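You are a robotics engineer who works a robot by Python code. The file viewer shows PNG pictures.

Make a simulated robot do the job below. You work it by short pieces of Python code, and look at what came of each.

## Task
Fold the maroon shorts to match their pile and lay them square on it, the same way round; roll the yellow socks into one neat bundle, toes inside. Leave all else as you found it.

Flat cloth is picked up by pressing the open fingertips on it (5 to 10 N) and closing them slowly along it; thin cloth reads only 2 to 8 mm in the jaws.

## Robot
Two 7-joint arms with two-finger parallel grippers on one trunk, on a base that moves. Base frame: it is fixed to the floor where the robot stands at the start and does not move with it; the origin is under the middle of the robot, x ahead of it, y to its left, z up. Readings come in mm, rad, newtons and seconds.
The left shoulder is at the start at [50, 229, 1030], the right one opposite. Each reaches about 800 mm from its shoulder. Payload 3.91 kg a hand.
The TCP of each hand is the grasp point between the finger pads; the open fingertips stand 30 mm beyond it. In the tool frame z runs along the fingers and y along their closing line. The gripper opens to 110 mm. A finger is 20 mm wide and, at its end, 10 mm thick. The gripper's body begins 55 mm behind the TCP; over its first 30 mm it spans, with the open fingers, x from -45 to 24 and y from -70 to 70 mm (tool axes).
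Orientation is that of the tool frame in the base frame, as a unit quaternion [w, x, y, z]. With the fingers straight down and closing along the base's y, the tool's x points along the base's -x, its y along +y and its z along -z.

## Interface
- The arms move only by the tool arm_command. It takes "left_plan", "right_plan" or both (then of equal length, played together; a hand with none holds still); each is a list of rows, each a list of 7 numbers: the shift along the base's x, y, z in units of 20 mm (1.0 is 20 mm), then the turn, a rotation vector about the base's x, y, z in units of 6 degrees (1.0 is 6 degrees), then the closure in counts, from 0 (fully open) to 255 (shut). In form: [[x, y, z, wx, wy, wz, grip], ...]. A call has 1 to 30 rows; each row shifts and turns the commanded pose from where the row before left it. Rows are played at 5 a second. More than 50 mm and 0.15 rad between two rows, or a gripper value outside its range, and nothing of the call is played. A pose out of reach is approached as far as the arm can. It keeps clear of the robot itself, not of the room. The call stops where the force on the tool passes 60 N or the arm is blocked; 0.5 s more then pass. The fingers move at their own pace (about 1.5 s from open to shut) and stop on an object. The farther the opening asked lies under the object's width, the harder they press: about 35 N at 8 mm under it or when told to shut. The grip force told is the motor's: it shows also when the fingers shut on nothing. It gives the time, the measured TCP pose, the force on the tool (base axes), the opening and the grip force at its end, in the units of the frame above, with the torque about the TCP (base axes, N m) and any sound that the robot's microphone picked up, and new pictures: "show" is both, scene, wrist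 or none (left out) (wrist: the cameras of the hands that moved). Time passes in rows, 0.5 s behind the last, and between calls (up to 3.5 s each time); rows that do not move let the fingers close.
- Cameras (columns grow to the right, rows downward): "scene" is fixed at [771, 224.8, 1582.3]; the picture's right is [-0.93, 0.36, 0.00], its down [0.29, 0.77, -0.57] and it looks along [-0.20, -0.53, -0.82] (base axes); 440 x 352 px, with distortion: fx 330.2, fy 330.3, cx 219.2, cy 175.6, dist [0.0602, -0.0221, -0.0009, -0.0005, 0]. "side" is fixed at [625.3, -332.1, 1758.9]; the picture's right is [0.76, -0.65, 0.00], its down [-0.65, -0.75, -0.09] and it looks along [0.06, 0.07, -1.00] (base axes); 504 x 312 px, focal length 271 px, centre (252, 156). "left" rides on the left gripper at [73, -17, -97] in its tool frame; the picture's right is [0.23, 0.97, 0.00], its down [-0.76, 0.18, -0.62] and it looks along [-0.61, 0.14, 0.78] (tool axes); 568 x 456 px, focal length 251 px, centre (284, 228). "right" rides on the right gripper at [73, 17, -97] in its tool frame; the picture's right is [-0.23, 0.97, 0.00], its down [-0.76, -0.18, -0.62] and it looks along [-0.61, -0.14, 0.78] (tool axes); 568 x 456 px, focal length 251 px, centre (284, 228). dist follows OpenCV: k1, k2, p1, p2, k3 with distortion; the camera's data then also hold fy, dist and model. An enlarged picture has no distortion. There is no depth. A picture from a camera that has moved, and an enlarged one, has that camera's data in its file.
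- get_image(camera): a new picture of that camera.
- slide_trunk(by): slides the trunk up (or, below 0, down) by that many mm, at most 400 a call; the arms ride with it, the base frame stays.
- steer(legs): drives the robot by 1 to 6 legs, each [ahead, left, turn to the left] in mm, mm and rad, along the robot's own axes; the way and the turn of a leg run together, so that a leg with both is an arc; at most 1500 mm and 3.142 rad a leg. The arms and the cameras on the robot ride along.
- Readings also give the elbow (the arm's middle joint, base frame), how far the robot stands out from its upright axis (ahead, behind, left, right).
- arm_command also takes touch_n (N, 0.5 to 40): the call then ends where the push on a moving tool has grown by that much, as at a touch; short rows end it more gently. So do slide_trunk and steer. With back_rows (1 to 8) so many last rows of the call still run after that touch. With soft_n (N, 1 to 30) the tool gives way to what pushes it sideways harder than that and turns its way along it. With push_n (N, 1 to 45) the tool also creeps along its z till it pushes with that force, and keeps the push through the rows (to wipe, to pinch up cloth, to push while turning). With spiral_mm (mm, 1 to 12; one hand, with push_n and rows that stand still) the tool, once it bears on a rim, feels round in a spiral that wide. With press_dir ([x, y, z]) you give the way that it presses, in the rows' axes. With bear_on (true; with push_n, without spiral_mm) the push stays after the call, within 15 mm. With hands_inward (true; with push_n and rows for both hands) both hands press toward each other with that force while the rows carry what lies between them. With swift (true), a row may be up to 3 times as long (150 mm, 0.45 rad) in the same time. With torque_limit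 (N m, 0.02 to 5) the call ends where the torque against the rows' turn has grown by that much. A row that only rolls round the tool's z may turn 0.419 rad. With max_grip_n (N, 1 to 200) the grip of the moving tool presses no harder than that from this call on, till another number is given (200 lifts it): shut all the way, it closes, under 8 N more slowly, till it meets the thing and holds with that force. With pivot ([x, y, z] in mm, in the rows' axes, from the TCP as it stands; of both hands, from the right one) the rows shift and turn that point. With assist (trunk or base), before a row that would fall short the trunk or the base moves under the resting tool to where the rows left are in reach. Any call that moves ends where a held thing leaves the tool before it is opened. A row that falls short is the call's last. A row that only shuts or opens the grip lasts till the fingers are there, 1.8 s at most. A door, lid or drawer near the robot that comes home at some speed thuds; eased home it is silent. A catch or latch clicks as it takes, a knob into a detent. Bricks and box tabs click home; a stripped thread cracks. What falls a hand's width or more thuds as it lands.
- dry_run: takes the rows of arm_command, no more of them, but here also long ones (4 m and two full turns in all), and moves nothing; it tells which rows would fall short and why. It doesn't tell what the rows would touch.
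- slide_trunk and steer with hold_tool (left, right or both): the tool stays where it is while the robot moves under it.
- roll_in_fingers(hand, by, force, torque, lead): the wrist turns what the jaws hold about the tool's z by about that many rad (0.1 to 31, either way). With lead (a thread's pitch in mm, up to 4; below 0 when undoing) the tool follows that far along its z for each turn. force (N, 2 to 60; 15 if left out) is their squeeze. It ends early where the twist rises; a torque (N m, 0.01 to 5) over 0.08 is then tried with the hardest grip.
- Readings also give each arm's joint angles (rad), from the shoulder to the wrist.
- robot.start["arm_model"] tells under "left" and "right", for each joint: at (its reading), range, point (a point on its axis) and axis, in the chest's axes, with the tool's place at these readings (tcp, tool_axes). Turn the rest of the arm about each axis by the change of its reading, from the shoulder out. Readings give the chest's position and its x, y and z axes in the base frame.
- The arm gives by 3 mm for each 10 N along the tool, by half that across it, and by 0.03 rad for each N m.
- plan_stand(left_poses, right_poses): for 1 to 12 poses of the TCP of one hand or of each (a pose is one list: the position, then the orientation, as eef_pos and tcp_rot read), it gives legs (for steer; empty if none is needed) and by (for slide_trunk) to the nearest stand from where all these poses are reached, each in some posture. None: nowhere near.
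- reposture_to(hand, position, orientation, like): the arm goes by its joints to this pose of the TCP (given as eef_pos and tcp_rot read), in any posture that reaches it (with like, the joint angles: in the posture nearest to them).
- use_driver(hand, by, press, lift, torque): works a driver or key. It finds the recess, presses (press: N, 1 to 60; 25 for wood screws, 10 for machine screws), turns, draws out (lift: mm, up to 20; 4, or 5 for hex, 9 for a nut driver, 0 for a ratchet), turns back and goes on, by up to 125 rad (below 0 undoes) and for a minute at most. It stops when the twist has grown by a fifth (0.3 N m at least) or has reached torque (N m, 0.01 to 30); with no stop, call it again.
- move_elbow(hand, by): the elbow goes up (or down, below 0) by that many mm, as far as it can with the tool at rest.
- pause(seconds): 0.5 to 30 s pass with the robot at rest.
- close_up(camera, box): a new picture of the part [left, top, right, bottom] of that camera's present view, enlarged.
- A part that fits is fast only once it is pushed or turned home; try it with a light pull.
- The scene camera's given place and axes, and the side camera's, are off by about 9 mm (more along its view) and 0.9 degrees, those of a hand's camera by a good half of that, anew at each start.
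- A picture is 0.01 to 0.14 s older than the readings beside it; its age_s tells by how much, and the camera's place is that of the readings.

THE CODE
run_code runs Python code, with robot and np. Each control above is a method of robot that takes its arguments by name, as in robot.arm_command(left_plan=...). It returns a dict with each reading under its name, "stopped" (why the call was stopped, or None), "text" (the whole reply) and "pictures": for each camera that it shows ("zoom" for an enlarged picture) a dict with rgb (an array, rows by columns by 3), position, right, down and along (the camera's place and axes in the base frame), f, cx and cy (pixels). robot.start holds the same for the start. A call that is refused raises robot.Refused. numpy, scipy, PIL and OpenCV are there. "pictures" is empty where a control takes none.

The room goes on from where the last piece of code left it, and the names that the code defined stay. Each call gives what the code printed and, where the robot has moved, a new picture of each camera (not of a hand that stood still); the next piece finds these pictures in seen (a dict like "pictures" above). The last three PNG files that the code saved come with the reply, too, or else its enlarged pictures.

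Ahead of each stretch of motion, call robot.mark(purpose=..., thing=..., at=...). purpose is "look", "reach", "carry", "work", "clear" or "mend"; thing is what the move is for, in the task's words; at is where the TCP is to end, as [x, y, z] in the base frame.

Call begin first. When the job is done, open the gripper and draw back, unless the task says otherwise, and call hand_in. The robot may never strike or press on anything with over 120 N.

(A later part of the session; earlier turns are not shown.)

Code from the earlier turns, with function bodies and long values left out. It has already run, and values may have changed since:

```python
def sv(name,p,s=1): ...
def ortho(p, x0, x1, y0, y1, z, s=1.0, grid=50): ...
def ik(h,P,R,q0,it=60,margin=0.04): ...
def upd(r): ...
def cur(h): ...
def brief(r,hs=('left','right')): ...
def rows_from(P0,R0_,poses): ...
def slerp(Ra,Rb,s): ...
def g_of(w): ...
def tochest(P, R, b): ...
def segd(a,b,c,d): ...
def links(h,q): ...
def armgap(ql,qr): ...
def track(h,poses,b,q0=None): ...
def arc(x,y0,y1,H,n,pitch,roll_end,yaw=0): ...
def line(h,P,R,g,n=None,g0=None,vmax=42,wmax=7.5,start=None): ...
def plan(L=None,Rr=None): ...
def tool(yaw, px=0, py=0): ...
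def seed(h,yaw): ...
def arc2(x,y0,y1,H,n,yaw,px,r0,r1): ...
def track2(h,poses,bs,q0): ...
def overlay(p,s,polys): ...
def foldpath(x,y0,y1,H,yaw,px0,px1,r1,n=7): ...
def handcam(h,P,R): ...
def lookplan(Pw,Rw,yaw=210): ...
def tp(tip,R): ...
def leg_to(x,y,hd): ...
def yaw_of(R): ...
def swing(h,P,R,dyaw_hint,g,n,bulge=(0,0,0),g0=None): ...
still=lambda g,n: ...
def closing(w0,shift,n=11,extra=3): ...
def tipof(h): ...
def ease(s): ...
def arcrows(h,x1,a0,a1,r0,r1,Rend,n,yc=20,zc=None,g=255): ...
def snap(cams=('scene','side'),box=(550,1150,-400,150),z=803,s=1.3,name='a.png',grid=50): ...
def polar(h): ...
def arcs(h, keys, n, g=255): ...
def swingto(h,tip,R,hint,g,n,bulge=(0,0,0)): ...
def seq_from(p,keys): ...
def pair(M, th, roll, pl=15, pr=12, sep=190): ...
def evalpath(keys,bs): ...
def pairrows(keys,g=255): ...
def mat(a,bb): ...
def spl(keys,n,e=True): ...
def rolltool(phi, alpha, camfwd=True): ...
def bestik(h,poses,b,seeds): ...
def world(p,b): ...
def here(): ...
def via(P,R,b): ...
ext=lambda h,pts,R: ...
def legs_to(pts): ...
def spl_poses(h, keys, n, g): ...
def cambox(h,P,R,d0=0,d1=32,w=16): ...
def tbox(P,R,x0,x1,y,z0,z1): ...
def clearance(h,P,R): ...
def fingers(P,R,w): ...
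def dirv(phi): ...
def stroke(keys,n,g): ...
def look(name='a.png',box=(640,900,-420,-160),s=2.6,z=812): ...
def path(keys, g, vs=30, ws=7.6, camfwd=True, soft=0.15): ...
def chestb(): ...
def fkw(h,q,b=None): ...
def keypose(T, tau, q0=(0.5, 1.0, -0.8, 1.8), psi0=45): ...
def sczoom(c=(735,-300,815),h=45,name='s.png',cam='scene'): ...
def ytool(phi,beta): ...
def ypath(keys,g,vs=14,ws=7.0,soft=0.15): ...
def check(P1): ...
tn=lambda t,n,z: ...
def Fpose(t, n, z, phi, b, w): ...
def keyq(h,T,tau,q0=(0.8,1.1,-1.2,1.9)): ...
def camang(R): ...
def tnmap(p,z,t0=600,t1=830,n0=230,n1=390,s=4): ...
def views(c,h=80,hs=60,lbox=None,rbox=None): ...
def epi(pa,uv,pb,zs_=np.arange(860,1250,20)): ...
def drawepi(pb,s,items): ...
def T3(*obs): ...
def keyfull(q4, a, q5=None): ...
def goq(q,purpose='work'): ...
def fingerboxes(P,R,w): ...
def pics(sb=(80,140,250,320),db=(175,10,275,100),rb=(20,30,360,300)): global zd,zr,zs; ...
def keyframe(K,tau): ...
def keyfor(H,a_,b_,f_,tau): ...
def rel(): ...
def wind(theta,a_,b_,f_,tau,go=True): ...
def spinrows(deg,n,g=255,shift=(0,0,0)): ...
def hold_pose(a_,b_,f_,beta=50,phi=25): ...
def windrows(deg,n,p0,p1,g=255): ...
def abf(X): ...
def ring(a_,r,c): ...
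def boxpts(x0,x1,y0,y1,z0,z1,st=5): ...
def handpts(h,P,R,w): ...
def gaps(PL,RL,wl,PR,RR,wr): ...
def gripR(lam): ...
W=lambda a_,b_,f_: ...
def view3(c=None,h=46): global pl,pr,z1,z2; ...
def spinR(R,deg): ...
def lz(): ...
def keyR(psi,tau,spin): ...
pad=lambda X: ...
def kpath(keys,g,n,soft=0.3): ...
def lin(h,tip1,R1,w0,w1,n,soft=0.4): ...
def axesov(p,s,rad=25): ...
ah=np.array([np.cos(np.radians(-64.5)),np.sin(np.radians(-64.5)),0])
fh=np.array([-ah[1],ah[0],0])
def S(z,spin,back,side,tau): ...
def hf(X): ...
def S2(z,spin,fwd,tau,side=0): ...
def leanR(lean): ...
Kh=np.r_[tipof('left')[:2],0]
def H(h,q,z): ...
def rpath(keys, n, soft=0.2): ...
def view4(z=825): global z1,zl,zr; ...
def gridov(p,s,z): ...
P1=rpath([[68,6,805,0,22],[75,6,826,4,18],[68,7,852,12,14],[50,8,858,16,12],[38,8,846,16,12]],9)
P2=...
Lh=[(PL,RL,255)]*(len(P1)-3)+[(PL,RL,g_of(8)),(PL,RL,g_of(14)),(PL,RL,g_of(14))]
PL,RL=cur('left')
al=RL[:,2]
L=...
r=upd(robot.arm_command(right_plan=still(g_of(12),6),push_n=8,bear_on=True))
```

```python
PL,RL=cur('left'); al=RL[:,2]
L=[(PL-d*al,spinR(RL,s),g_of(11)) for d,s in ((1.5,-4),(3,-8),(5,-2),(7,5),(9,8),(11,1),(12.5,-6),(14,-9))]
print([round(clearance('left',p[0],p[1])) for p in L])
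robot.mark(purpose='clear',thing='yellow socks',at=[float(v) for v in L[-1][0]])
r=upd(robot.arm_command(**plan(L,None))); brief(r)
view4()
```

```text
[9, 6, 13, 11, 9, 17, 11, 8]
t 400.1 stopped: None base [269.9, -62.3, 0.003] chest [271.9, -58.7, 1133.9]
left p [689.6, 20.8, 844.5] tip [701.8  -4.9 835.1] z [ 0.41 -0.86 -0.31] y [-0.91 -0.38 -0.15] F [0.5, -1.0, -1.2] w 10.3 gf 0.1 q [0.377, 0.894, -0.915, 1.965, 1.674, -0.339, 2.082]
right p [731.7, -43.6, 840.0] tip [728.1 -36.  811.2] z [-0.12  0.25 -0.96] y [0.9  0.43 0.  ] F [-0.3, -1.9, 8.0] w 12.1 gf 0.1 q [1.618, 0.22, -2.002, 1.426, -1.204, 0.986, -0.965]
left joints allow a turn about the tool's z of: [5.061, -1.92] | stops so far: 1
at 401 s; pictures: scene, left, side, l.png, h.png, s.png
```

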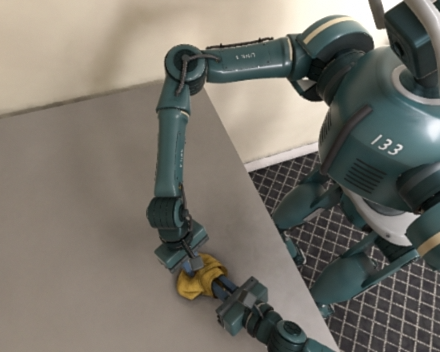

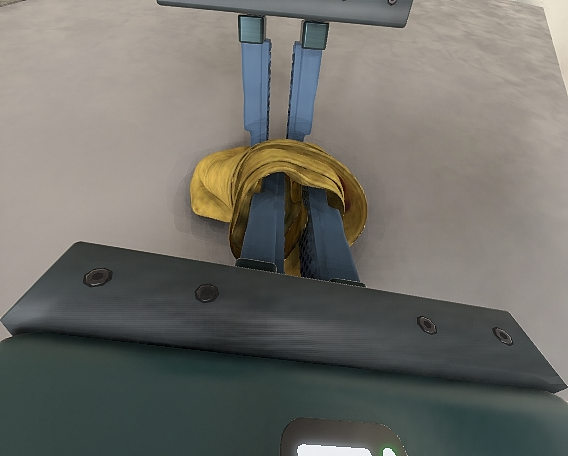

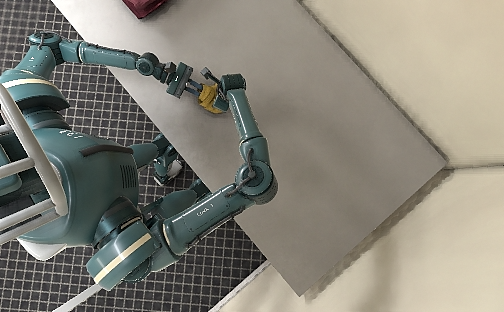

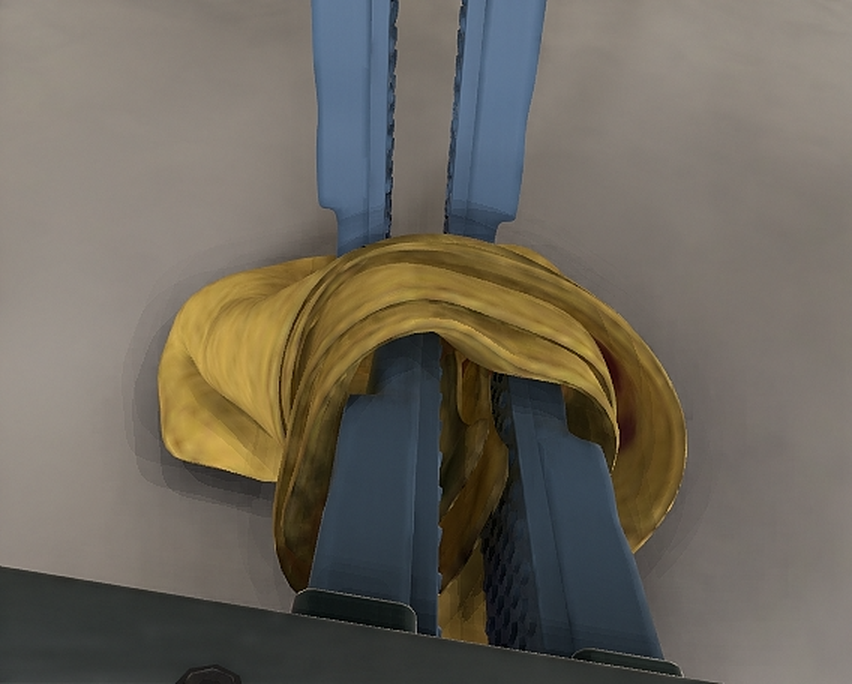

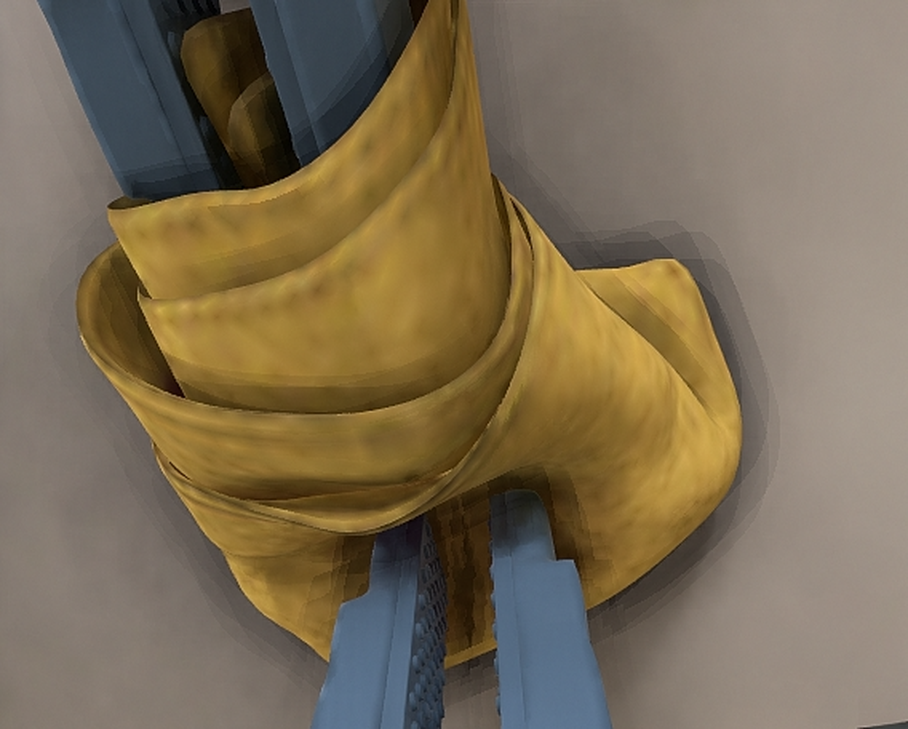

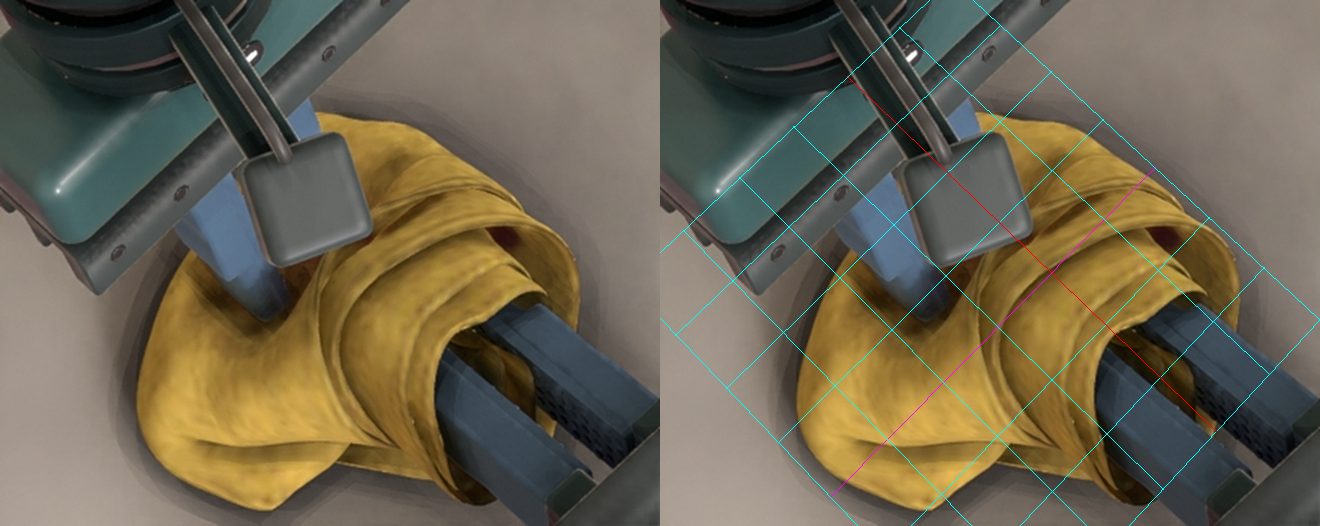

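```python
PL,RL=cur('left'); al=RL[:,2]; Rm=spinR(RL,9)
L=[(PL-d*al+np.array([0,0,dz]),spinR(Rm,s),g_of(17)) for d,dz,s in ((0,1,-9),(1,2,-12),(3,2,-5),(5,2,3),(7,2,9),(9,2,2),(11,2,-6),(13,2,-14),(15,2,-10),(16,2,-4))]
print([round(clearance('left',p[0],p[1])) for p in L])
robot.mark(purpose='clear',thing='yellow socks',at=[float(v) for v in L[-1][0]])
r=upd(robot.arm_command(**plan(L,None))); brief(r); print(hf(tipof('right')),(tipof('left')-Kh)@ah)
view4()
```

```text
[10, 8, 16, 19, 14, 22, 17, 10, 15, 21]
t 403.3 stopped: None base [270.0, -62.3, 0.003] chest [271.9, -58.7, 1133.9]
left p [682.4, 32.8, 851.7] tip [694.8   7.1 842.4] z [ 0.41 -0.86 -0.31] y [-0.91 -0.41 -0.07] F [-0.3, -0.4, -0.8] w 17.3 gf 0.0 q [0.346, 0.942, -0.885, 2.007, 1.709, -0.332, 2.147]
right p [731.6, -43.4, 839.9] tip [728.  -35.8 811.1] z [-0.12  0.25 -0.96] y [0.9  0.43 0.  ] F [1.2, -0.6, 6.9] w 12.1 gf 0.9 q [1.616, 0.22, -2.002, 1.424, -1.204, 0.984, -0.965]
left joints allow a turn about the tool's z of: [5.061, -1.745] | stops so far: 1
[53. 11. 11.] -31.036935558344087
at 403 s; pictures: scene, left, side, l.png, h.png, s.png
```

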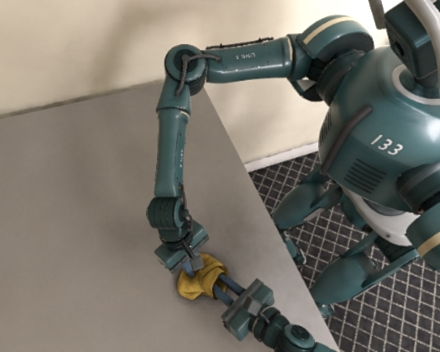

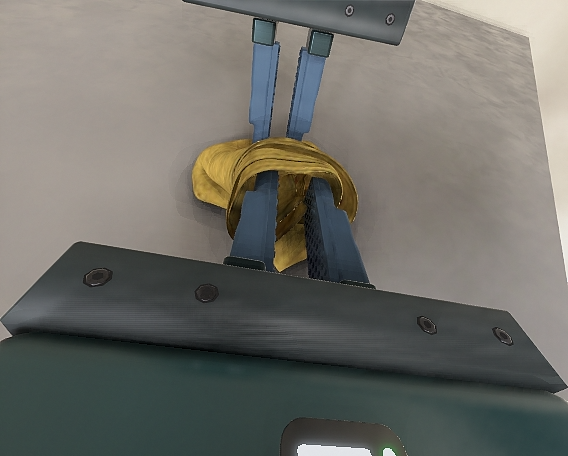

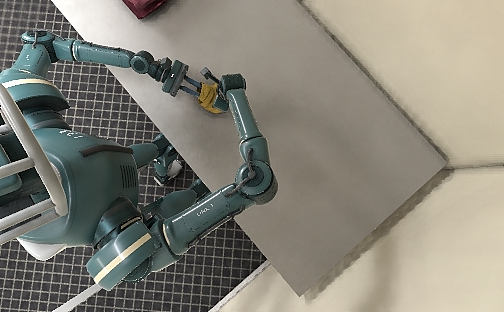

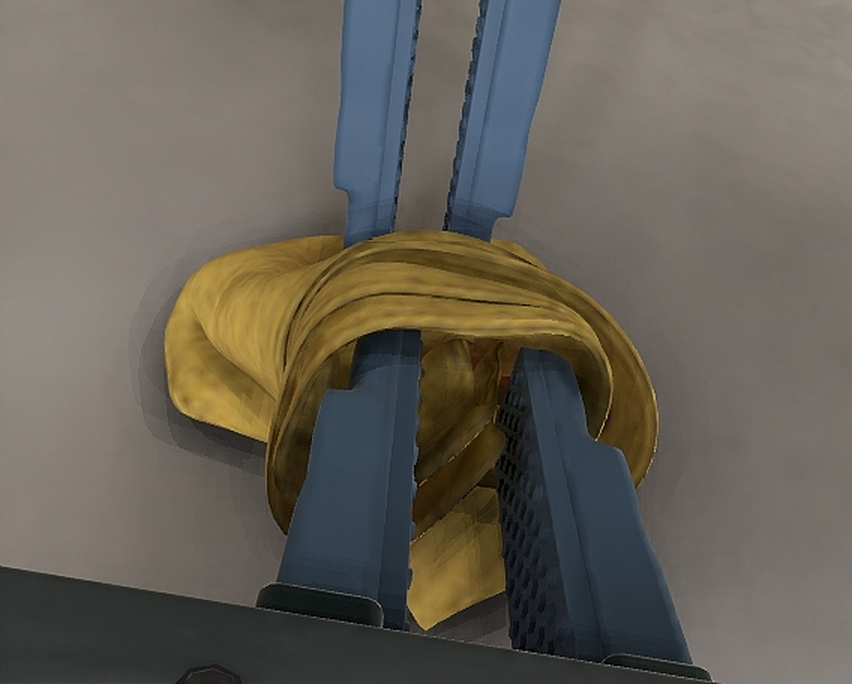

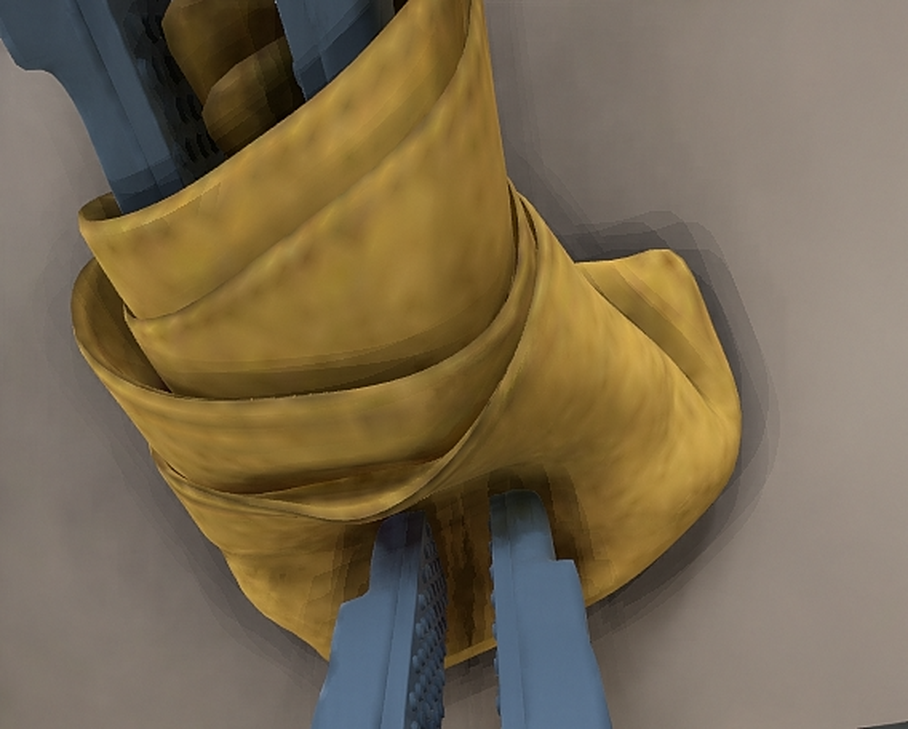

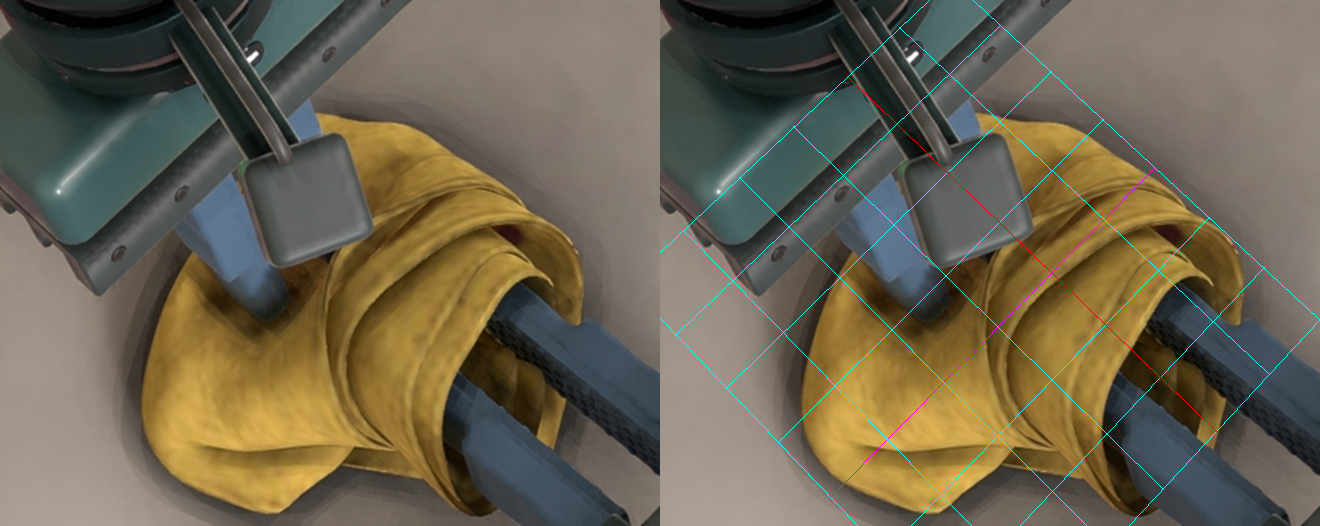

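```python
PL,RL=cur('left'); PR,RR=cur('right'); tl=tipof('left'); tr=tipof('right')
up=np.array([0,0,1.])
seqL=[(0,0,0,10),(0,-2,0,0),(0,-3,0,0),(0,-4,0,0),(1,-4,0,0),(4,-5,-4,0),(8,-6,-6,0),(12,-7,-1,0),(16,-8,5,0),(20,-9,8,0),(23,-10,6,0),(25,-10,4,0)]
seqR=[(0,0),(0,2),(0,6),(1,11),(2,15),(2,17),(2,18),(2,18),(2,19),(2,20),(2,21),(2,22)]
L=[tp(tl+d*ah+dz*up,spinR(RL,s))+(g_of(w),) for d,dz,s,w in seqL]
Rr=[tp(tr+d*ah+dz*up,RR)+(g_of(12),) for d,dz in seqR]
print([round(clearance('left',p[0],p[1])) for p in L]); print([gaps(l[0],l[1],4,p[0],p[1],12)[:2] for l,p in zip(L,Rr)][::2])
print(robot.dry_run(**plan(L,Rr))['text'])
robot.mark(purpose='mend',thing='yellow socks',at=[float(v) for v in L[-1][0]])
r=upd(robot.arm_command(**plan(L,Rr))); brief(r)
view4()
```

```text
[21, 19, 18, 17, 17, 12, 9, 13, 17, 13, 14, 16]
[(47, 62), (46, 60), (45, 58), (37, 50), (28, 42), (21, 35)]
every row is in reach
t 411.0 stopped: None base [270.0, -62.3, 0.003] chest [272.8, -60.4, 1134.3]
left p [695.3, 11.7, 839.7] tip [707.6 -14.  830.3] z [ 0.41 -0.86 -0.31] y [-0.9  -0.43 -0.01] F [-0.1, 2.1, 0.0] w 3.2 gf 16.1 q [0.417, 0.869, -0.963, 1.943, 1.634, -0.316, 2.278]
right p [731.6, -45.3, 859.4] tip [728.1 -37.8 830.6] z [-0.12  0.25 -0.96] y [0.9  0.43 0.  ] F [0.9, -1.4, 0.4] w 12.0 gf 0.0 q [1.651, 0.236, -1.986, 1.45, -1.196, 1.012, -0.953]
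left joints allow a turn about the tool's z of: [5.236, -1.745] | right joints allow a turn about the tool's z of: [4.363, -2.094] | stops so far: 1
at 411 s; pictures: scene, right, left, side, l.png, h.png, s.png
```

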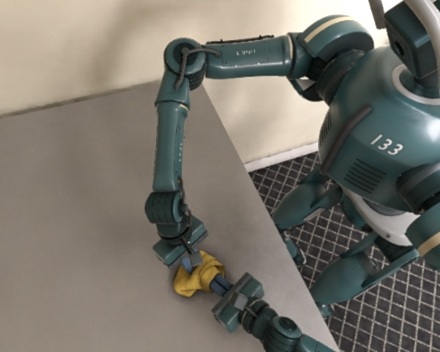

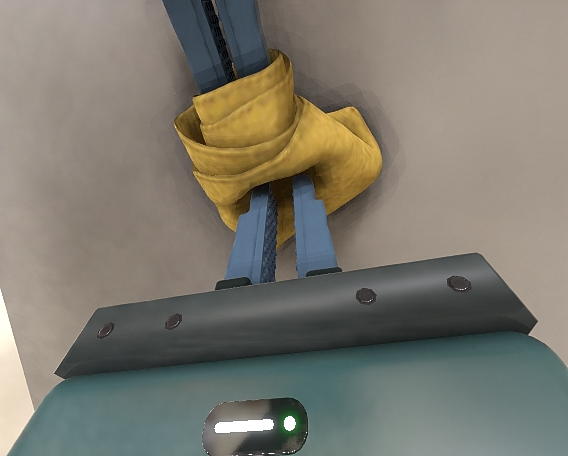

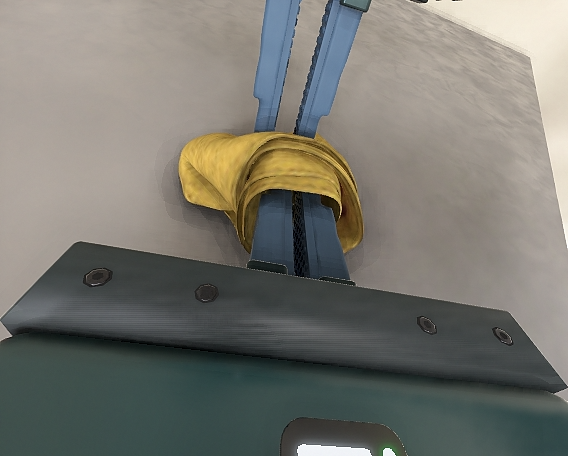

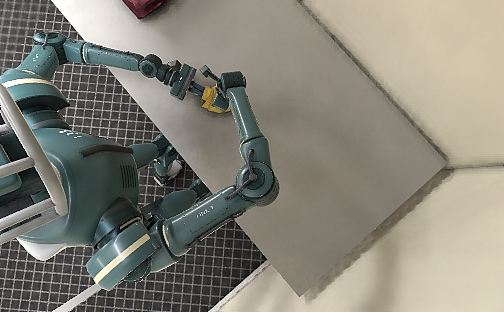

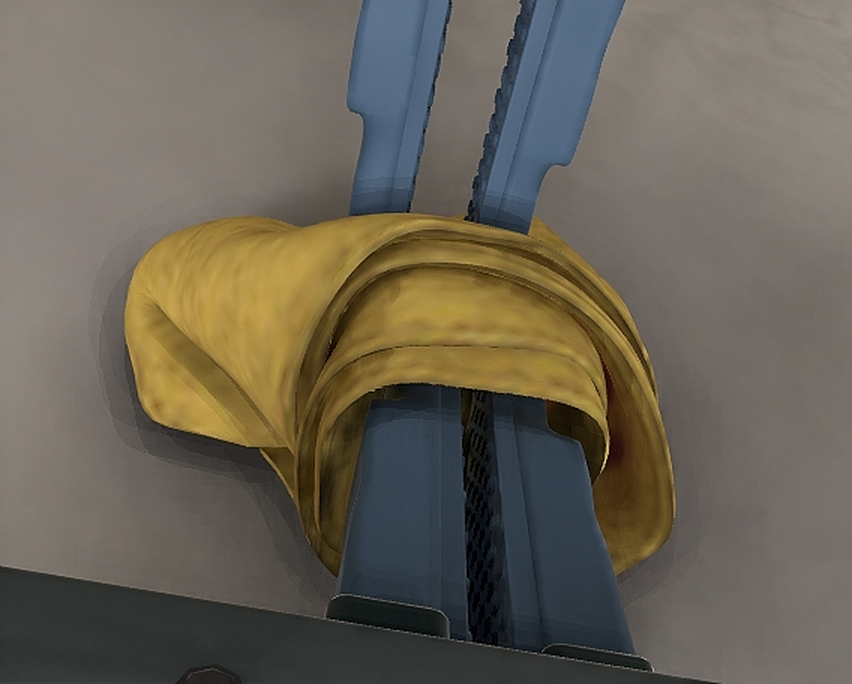

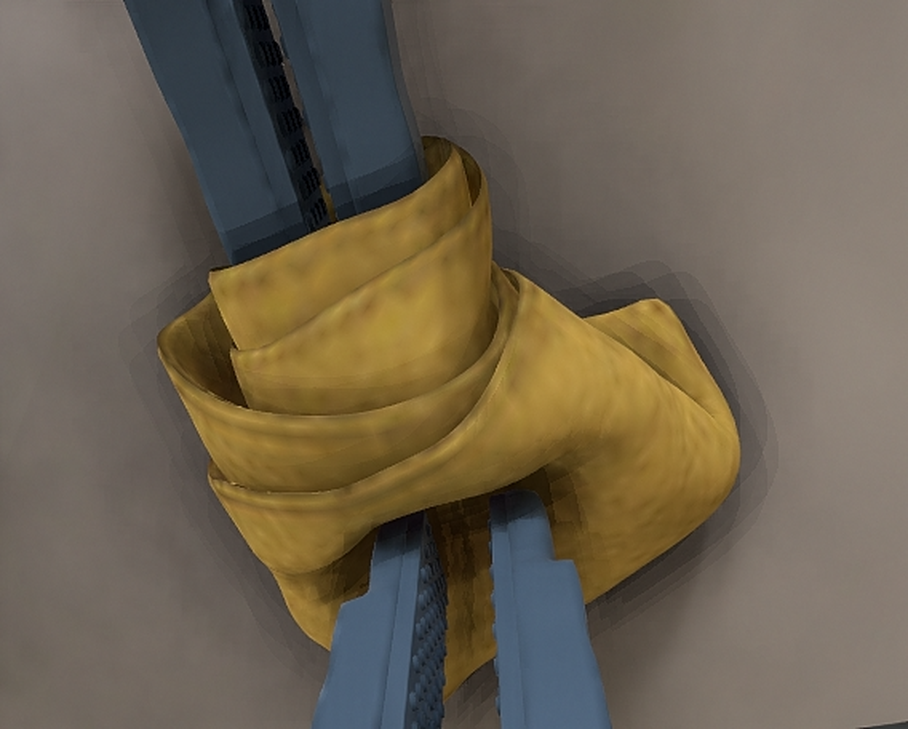

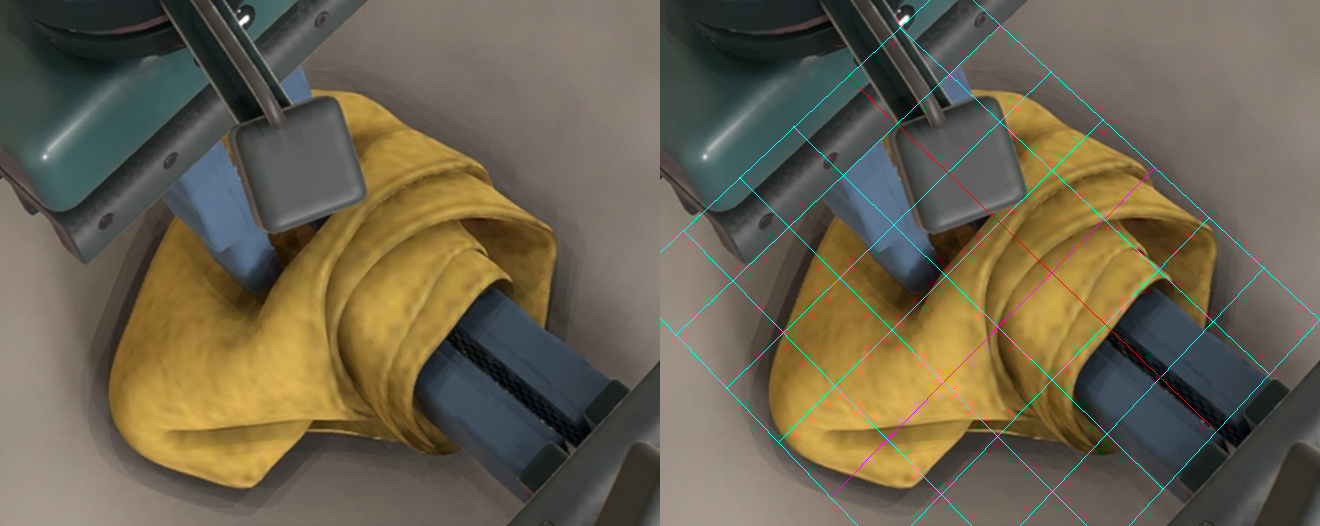

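```python
d=tipof('right')-Kh; h0=[d@ah,d@fh,tipof('right')[2]]; print(np.round(h0))
P1=rpath([h0+[16,12],[h0[0]-2,h0[1],845,19,15],[h0[0]+2,h0[1],862,22,18],[50,h0[1],888,22,20]],7)
PL,RL=cur('left'); print([gaps(PL,RL,4,p[0],p[1],14)[:2] for p in P1])
robot.mark(purpose='clear',thing='yellow socks',at=[float(v) for v in P1[-1][0]])
r=upd(robot.arm_command(**plan(None,P1))); brief(r)
view4()
zr=robot.close_up(camera='right',box=[160,10,390,220])['pictures']['zoom']; sv('h.png',gridov(zr,1.8,825))
```

```text
[ 24.   9. 831.]
[(16, 37), (20, 46), (29, 60), (39, 69), (49, 79), (59, 89), (68, 98)]
t 412.9 stopped: None base [270.0, -62.3, 0.003] chest [272.8, -60.3, 1134.3]
left p [695.5, 11.7, 839.5] tip [707.8 -14.  830.1] z [ 0.41 -0.86 -0.31] y [-0.9  -0.43 -0.  ] F [0.4, -0.1, 0.9] w 3.2 gf 16.4 q [0.417, 0.867, -0.963, 1.941, 1.635, -0.314, 2.278]
right p [743.8, -70.2, 914.1] tip [739.  -59.9 886.3] z [-0.16  0.34 -0.93] y [0.9  0.43 0.  ] F [0.3, -0.5, 0.4] w 20.2 gf 0.0 q [1.686, 0.365, -1.88, 1.471, -1.086, 1.103, -1.066]
right joints allow a turn about the tool's z of: [4.538, -1.92] | stops so far: 1
at 413 s; pictures: scene, right, side, l.png, s.png, h.png
```

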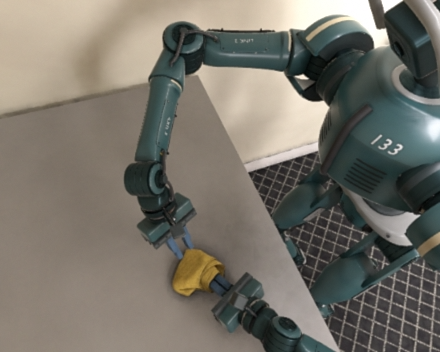

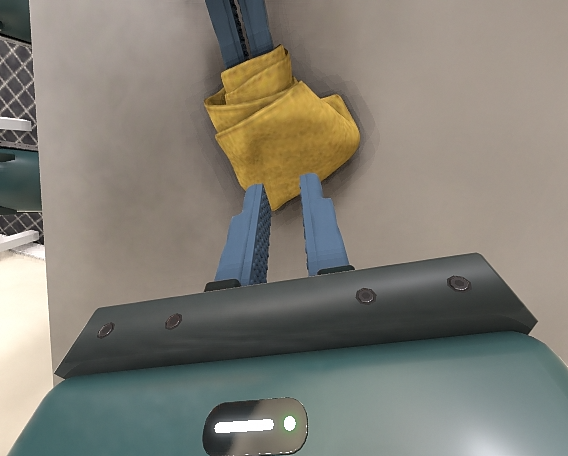

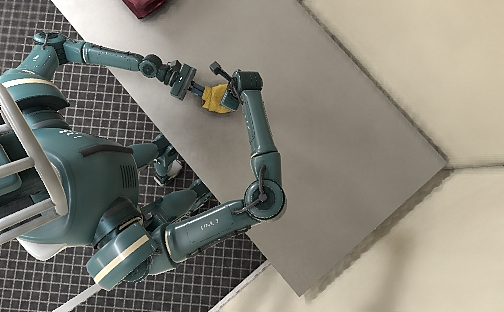

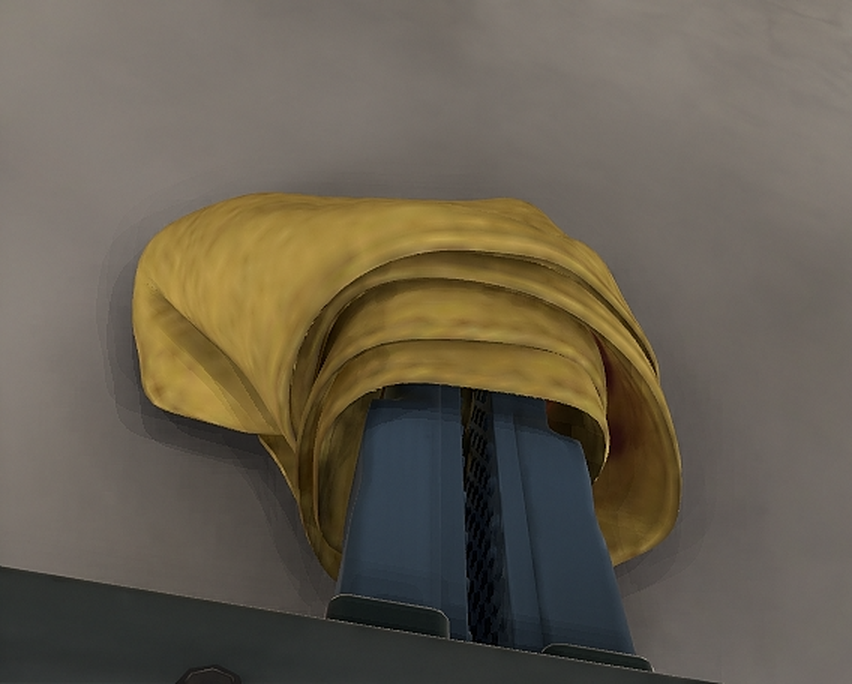

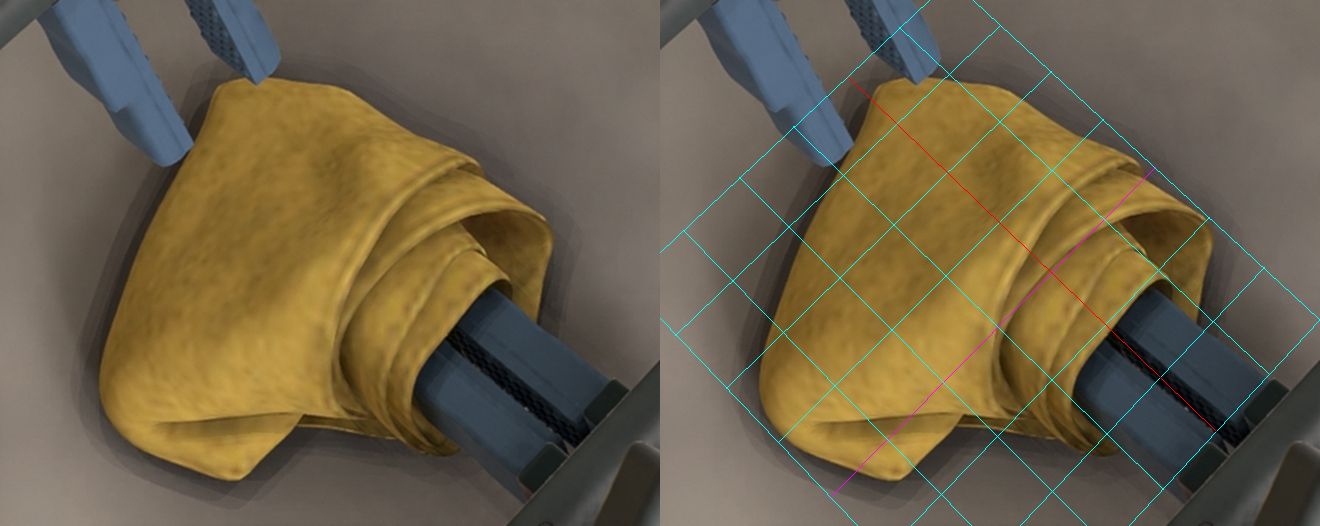

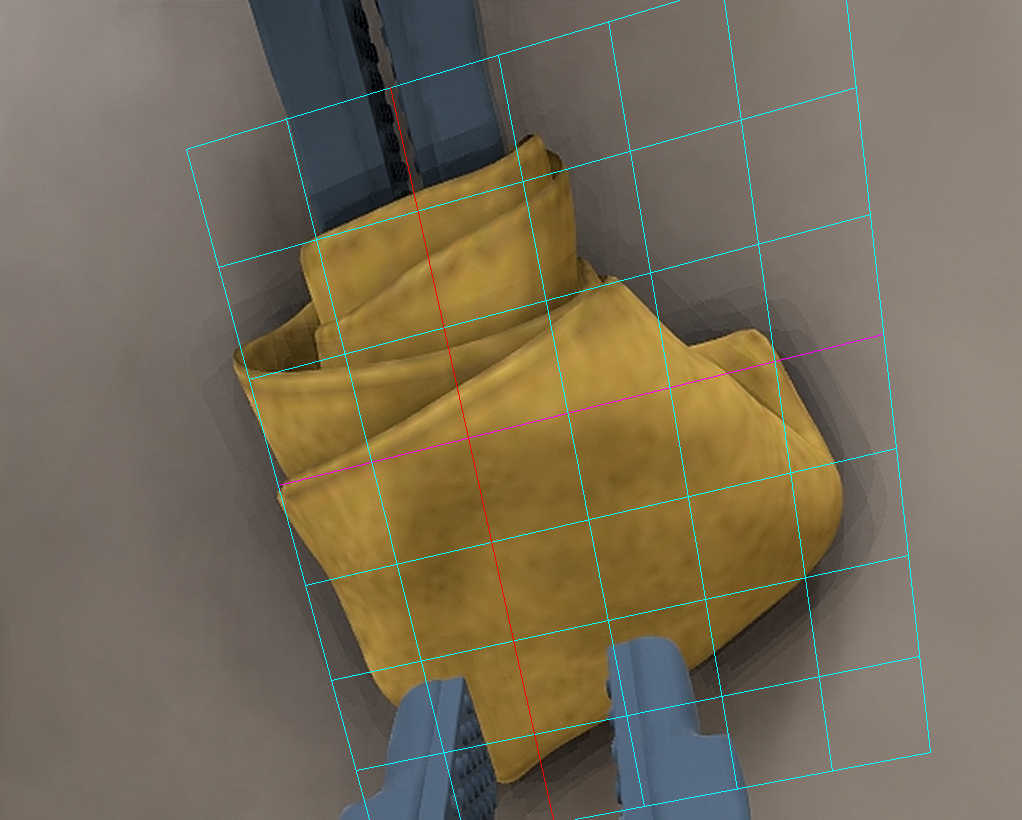

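```python
ps=robot.start['pictures']
print(list(ps))
ims=[ortho(ps[c],520,1050,-600,-50,803,1.3,50) for c in ('scene','side')]
sv('a.png',np.hstack(ims))
```

```text
['scene', 'right', 'left', 'side']
at 413 s; pictures: a.png
```

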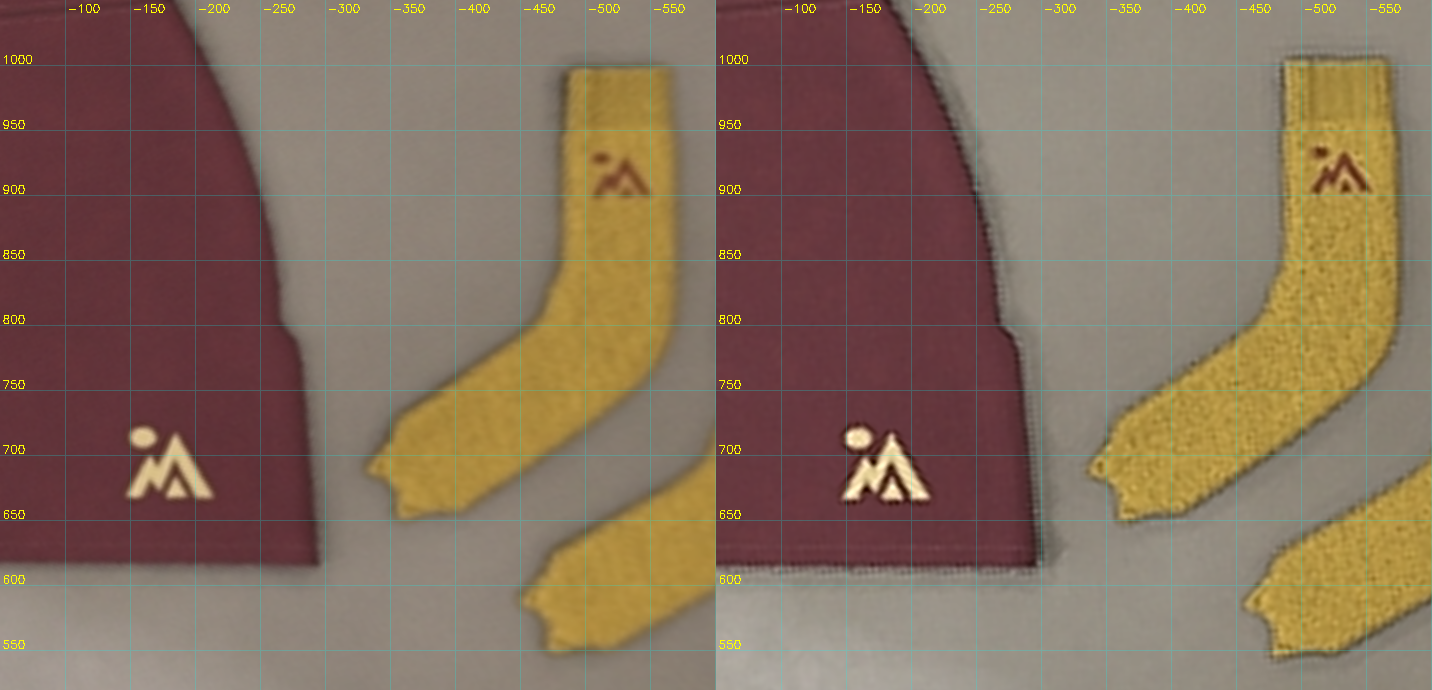

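```python
d=tipof('right')-Kh; h0=[d@ah,d@fh,tipof('right')[2]]
P1=rpath([h0+[22,20],[42,6,850,15,12],[35,6,830,12,12],[30,6,818,12,12]],8)
PL,RL=cur('left'); print([gaps(PL,RL,17,p[0],p[1],12)[:2] for p in P1]); check(P1)
robot.mark(purpose='work',thing='yellow socks',at=[float(v) for v in P1[-1][0]])
r=upd(robot.arm_command(**plan(None,P1))); brief(r,('right',))
r=upd(robot.arm_command(right_plan=still(g_of(12),7),push_n=8,bear_on=True)); brief(r)
view4()
```

```text
[(59, 87), (52, 76), (45, 64), (39, 53), (33, 43), (30, 36), (29, 33), (27, 32)]
clear [143, 136, 129, 122, 114, 107, 99, 92]
every row is in reach
[ 1.65  0.21 -2.02  1.46 -1.25  1.02 -0.9 ] 0.25 elbow y -377
t 415.0 stopped: None base [270.0, -62.3, 0.003] chest [272.6, -60.6, 1134.0]
right p [731.5, -51.0, 850.5] tip [728.9 -45.4 821.1] z [-0.09  0.19 -0.98] y [0.9  0.43 0.  ] F [0.8, -1.7, 2.1] w 12.0 gf 0.0 q [1.669, 0.211, -2.028, 1.464, -1.241, 1.012, -0.897]
right joints allow a turn about the tool's z of: [4.189, -2.094] | stops so far: 1
t 416.6 stopped: None base [270.0, -62.3, 0.003] chest [271.2, -59.6, 1134.7]
left p [694.4, 10.9, 841.0] tip [706.7 -14.8 831.6] z [ 0.41 -0.86 -0.31] y [-0.9  -0.43 -0.  ] F [0.2, 0.9, 0.9] w 3.2 gf 16.6 q [0.417, 0.869, -0.965, 1.943, 1.63, -0.314, 2.283]
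right p [729.2, -51.2, 845.6] tip [726.7 -45.6 816.2] z [-0.08  0.19 -0.98] y [0.9  0.43 0.  ] F [0.9, -1.6, 5.7] w 12.3 gf 0.0 q [1.662, 0.208, -2.032, 1.461, -1.248, 1.005, -0.897]
right joints allow a turn about the tool's z of: [4.189, -2.094] | stops so far: 1
at 417 s; pictures: scene, right, side, l.png, h.png, s.png
```

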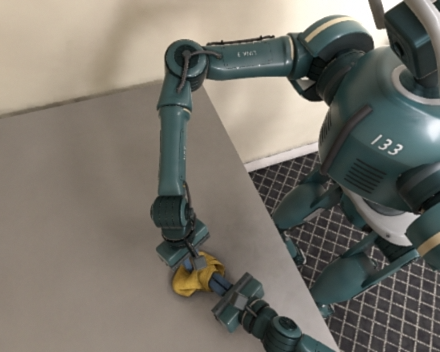

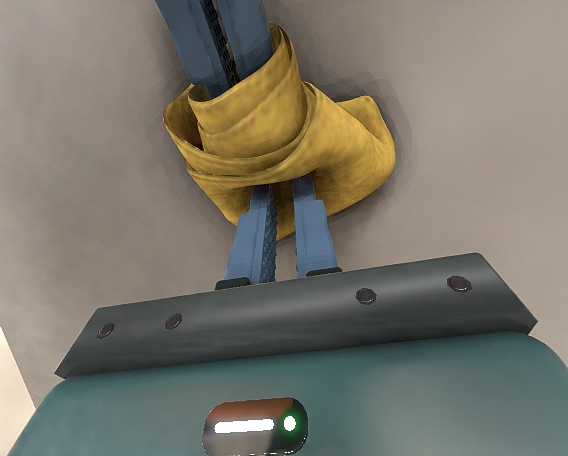

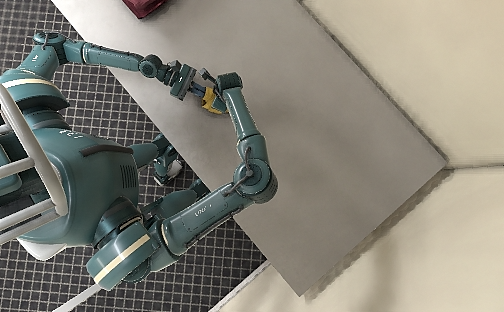

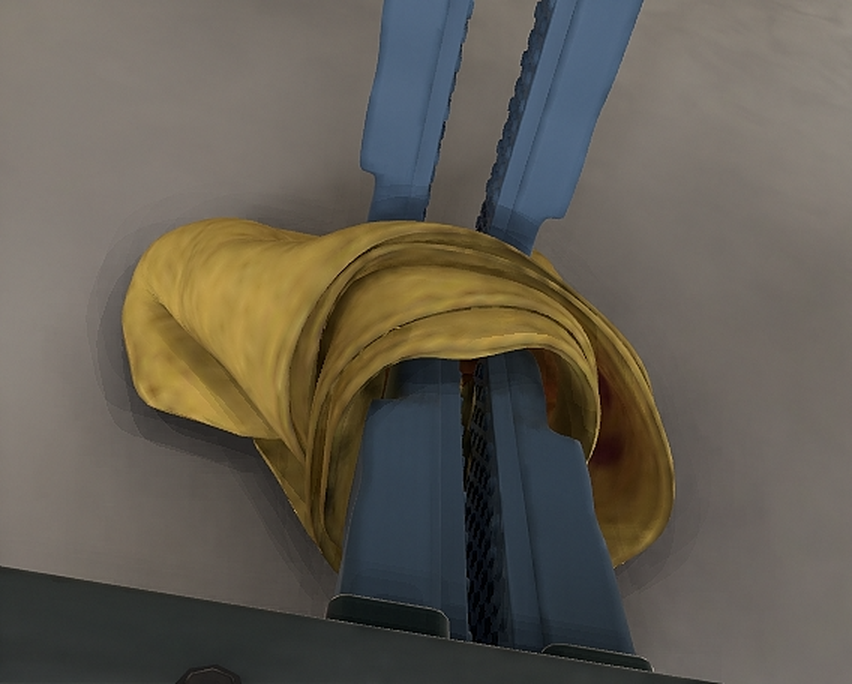

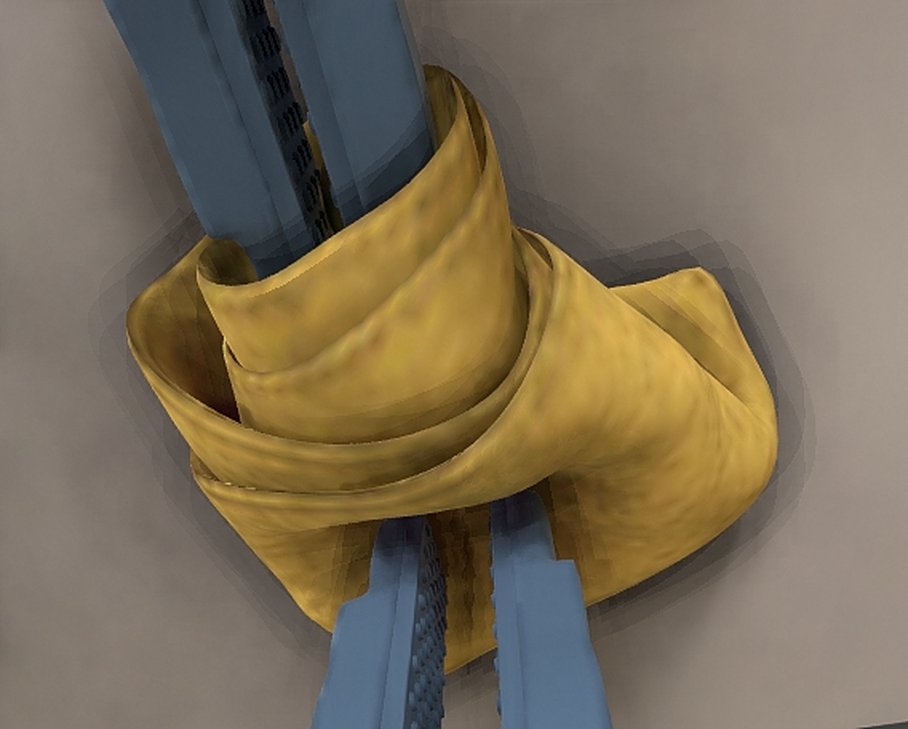

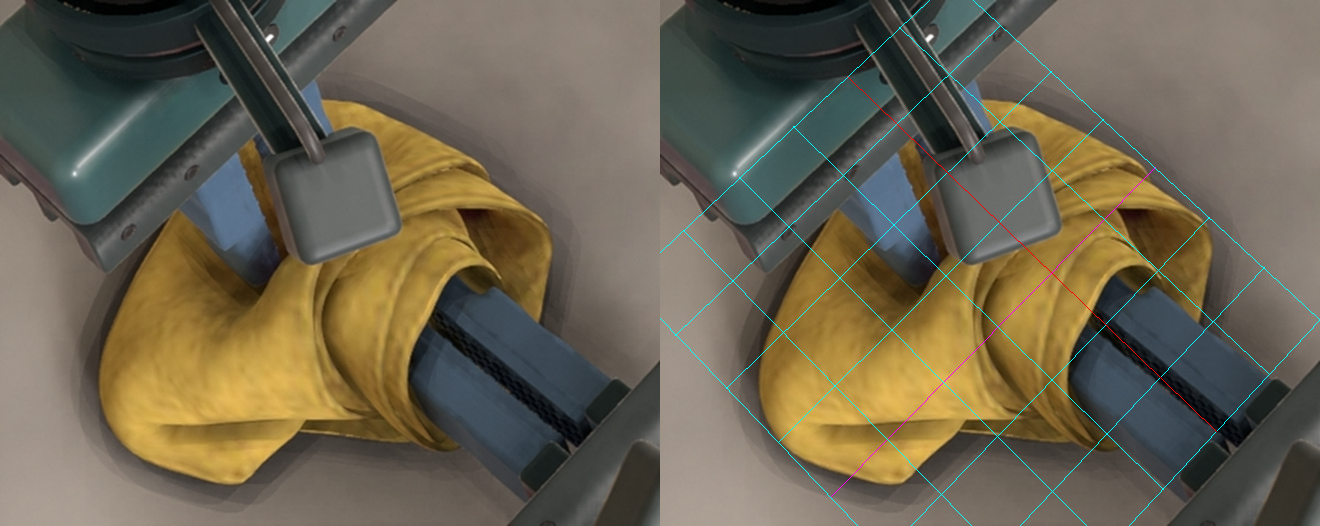

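```python
PL,RL=cur('left'); al=RL[:,2]
L=[(PL-d*al+np.array([0,0,dz]),spinR(RL,s),g_of(16)) for d,dz,s in ((0,0,0),(0,1,-3),(1,2,-8),(3,2,-3),(5,2,4),(7,2,9),(9,2,2),(11,2,-6),(13,2,-12),(16,2,-5),(19,2,3),(22,2,9),(25,2,1),(28,2,-7))]
print([round(clearance('left',p[0],p[1])) for p in L])
robot.mark(purpose='clear',thing='yellow socks',at=[float(v) for v in L[-1][0]])
r=upd(robot.arm_command(**plan(L,None))); brief(r); print((tipof('left')-Kh)@ah)
view4()
```

```text
[15, 13, 9, 15, 15, 10, 18, 14, 8, 16, 20, 15, 24, 18]
t 420.1 stopped: None base [270.0, -62.3, 0.003] chest [271.2, -59.6, 1134.7]
left p [682.7, 36.1, 851.7] tip [694.9  10.4 842.2] z [ 0.41 -0.86 -0.32] y [-0.91 -0.39 -0.12] F [-0.7, -0.1, 0.0] w 15.4 gf 0.0 q [0.34, 0.949, -0.876, 2.007, 1.733, -0.342, 2.075]
right p [730.3, -49.3, 845.2] tip [727.7 -43.7 815.8] z [-0.09  0.19 -0.98] y [0.9  0.43 0.  ] F [-0.1, -1.8, 7.2] w 12.2 gf 0.1 q [1.658, 0.206, -2.032, 1.459, -1.248, 1.004, -0.897]
left joints allow a turn about the tool's z of: [5.061, -1.745] | stops so far: 1
-33.92423152061701
at 420 s; pictures: scene, left, side, l.png, h.png, s.png
```

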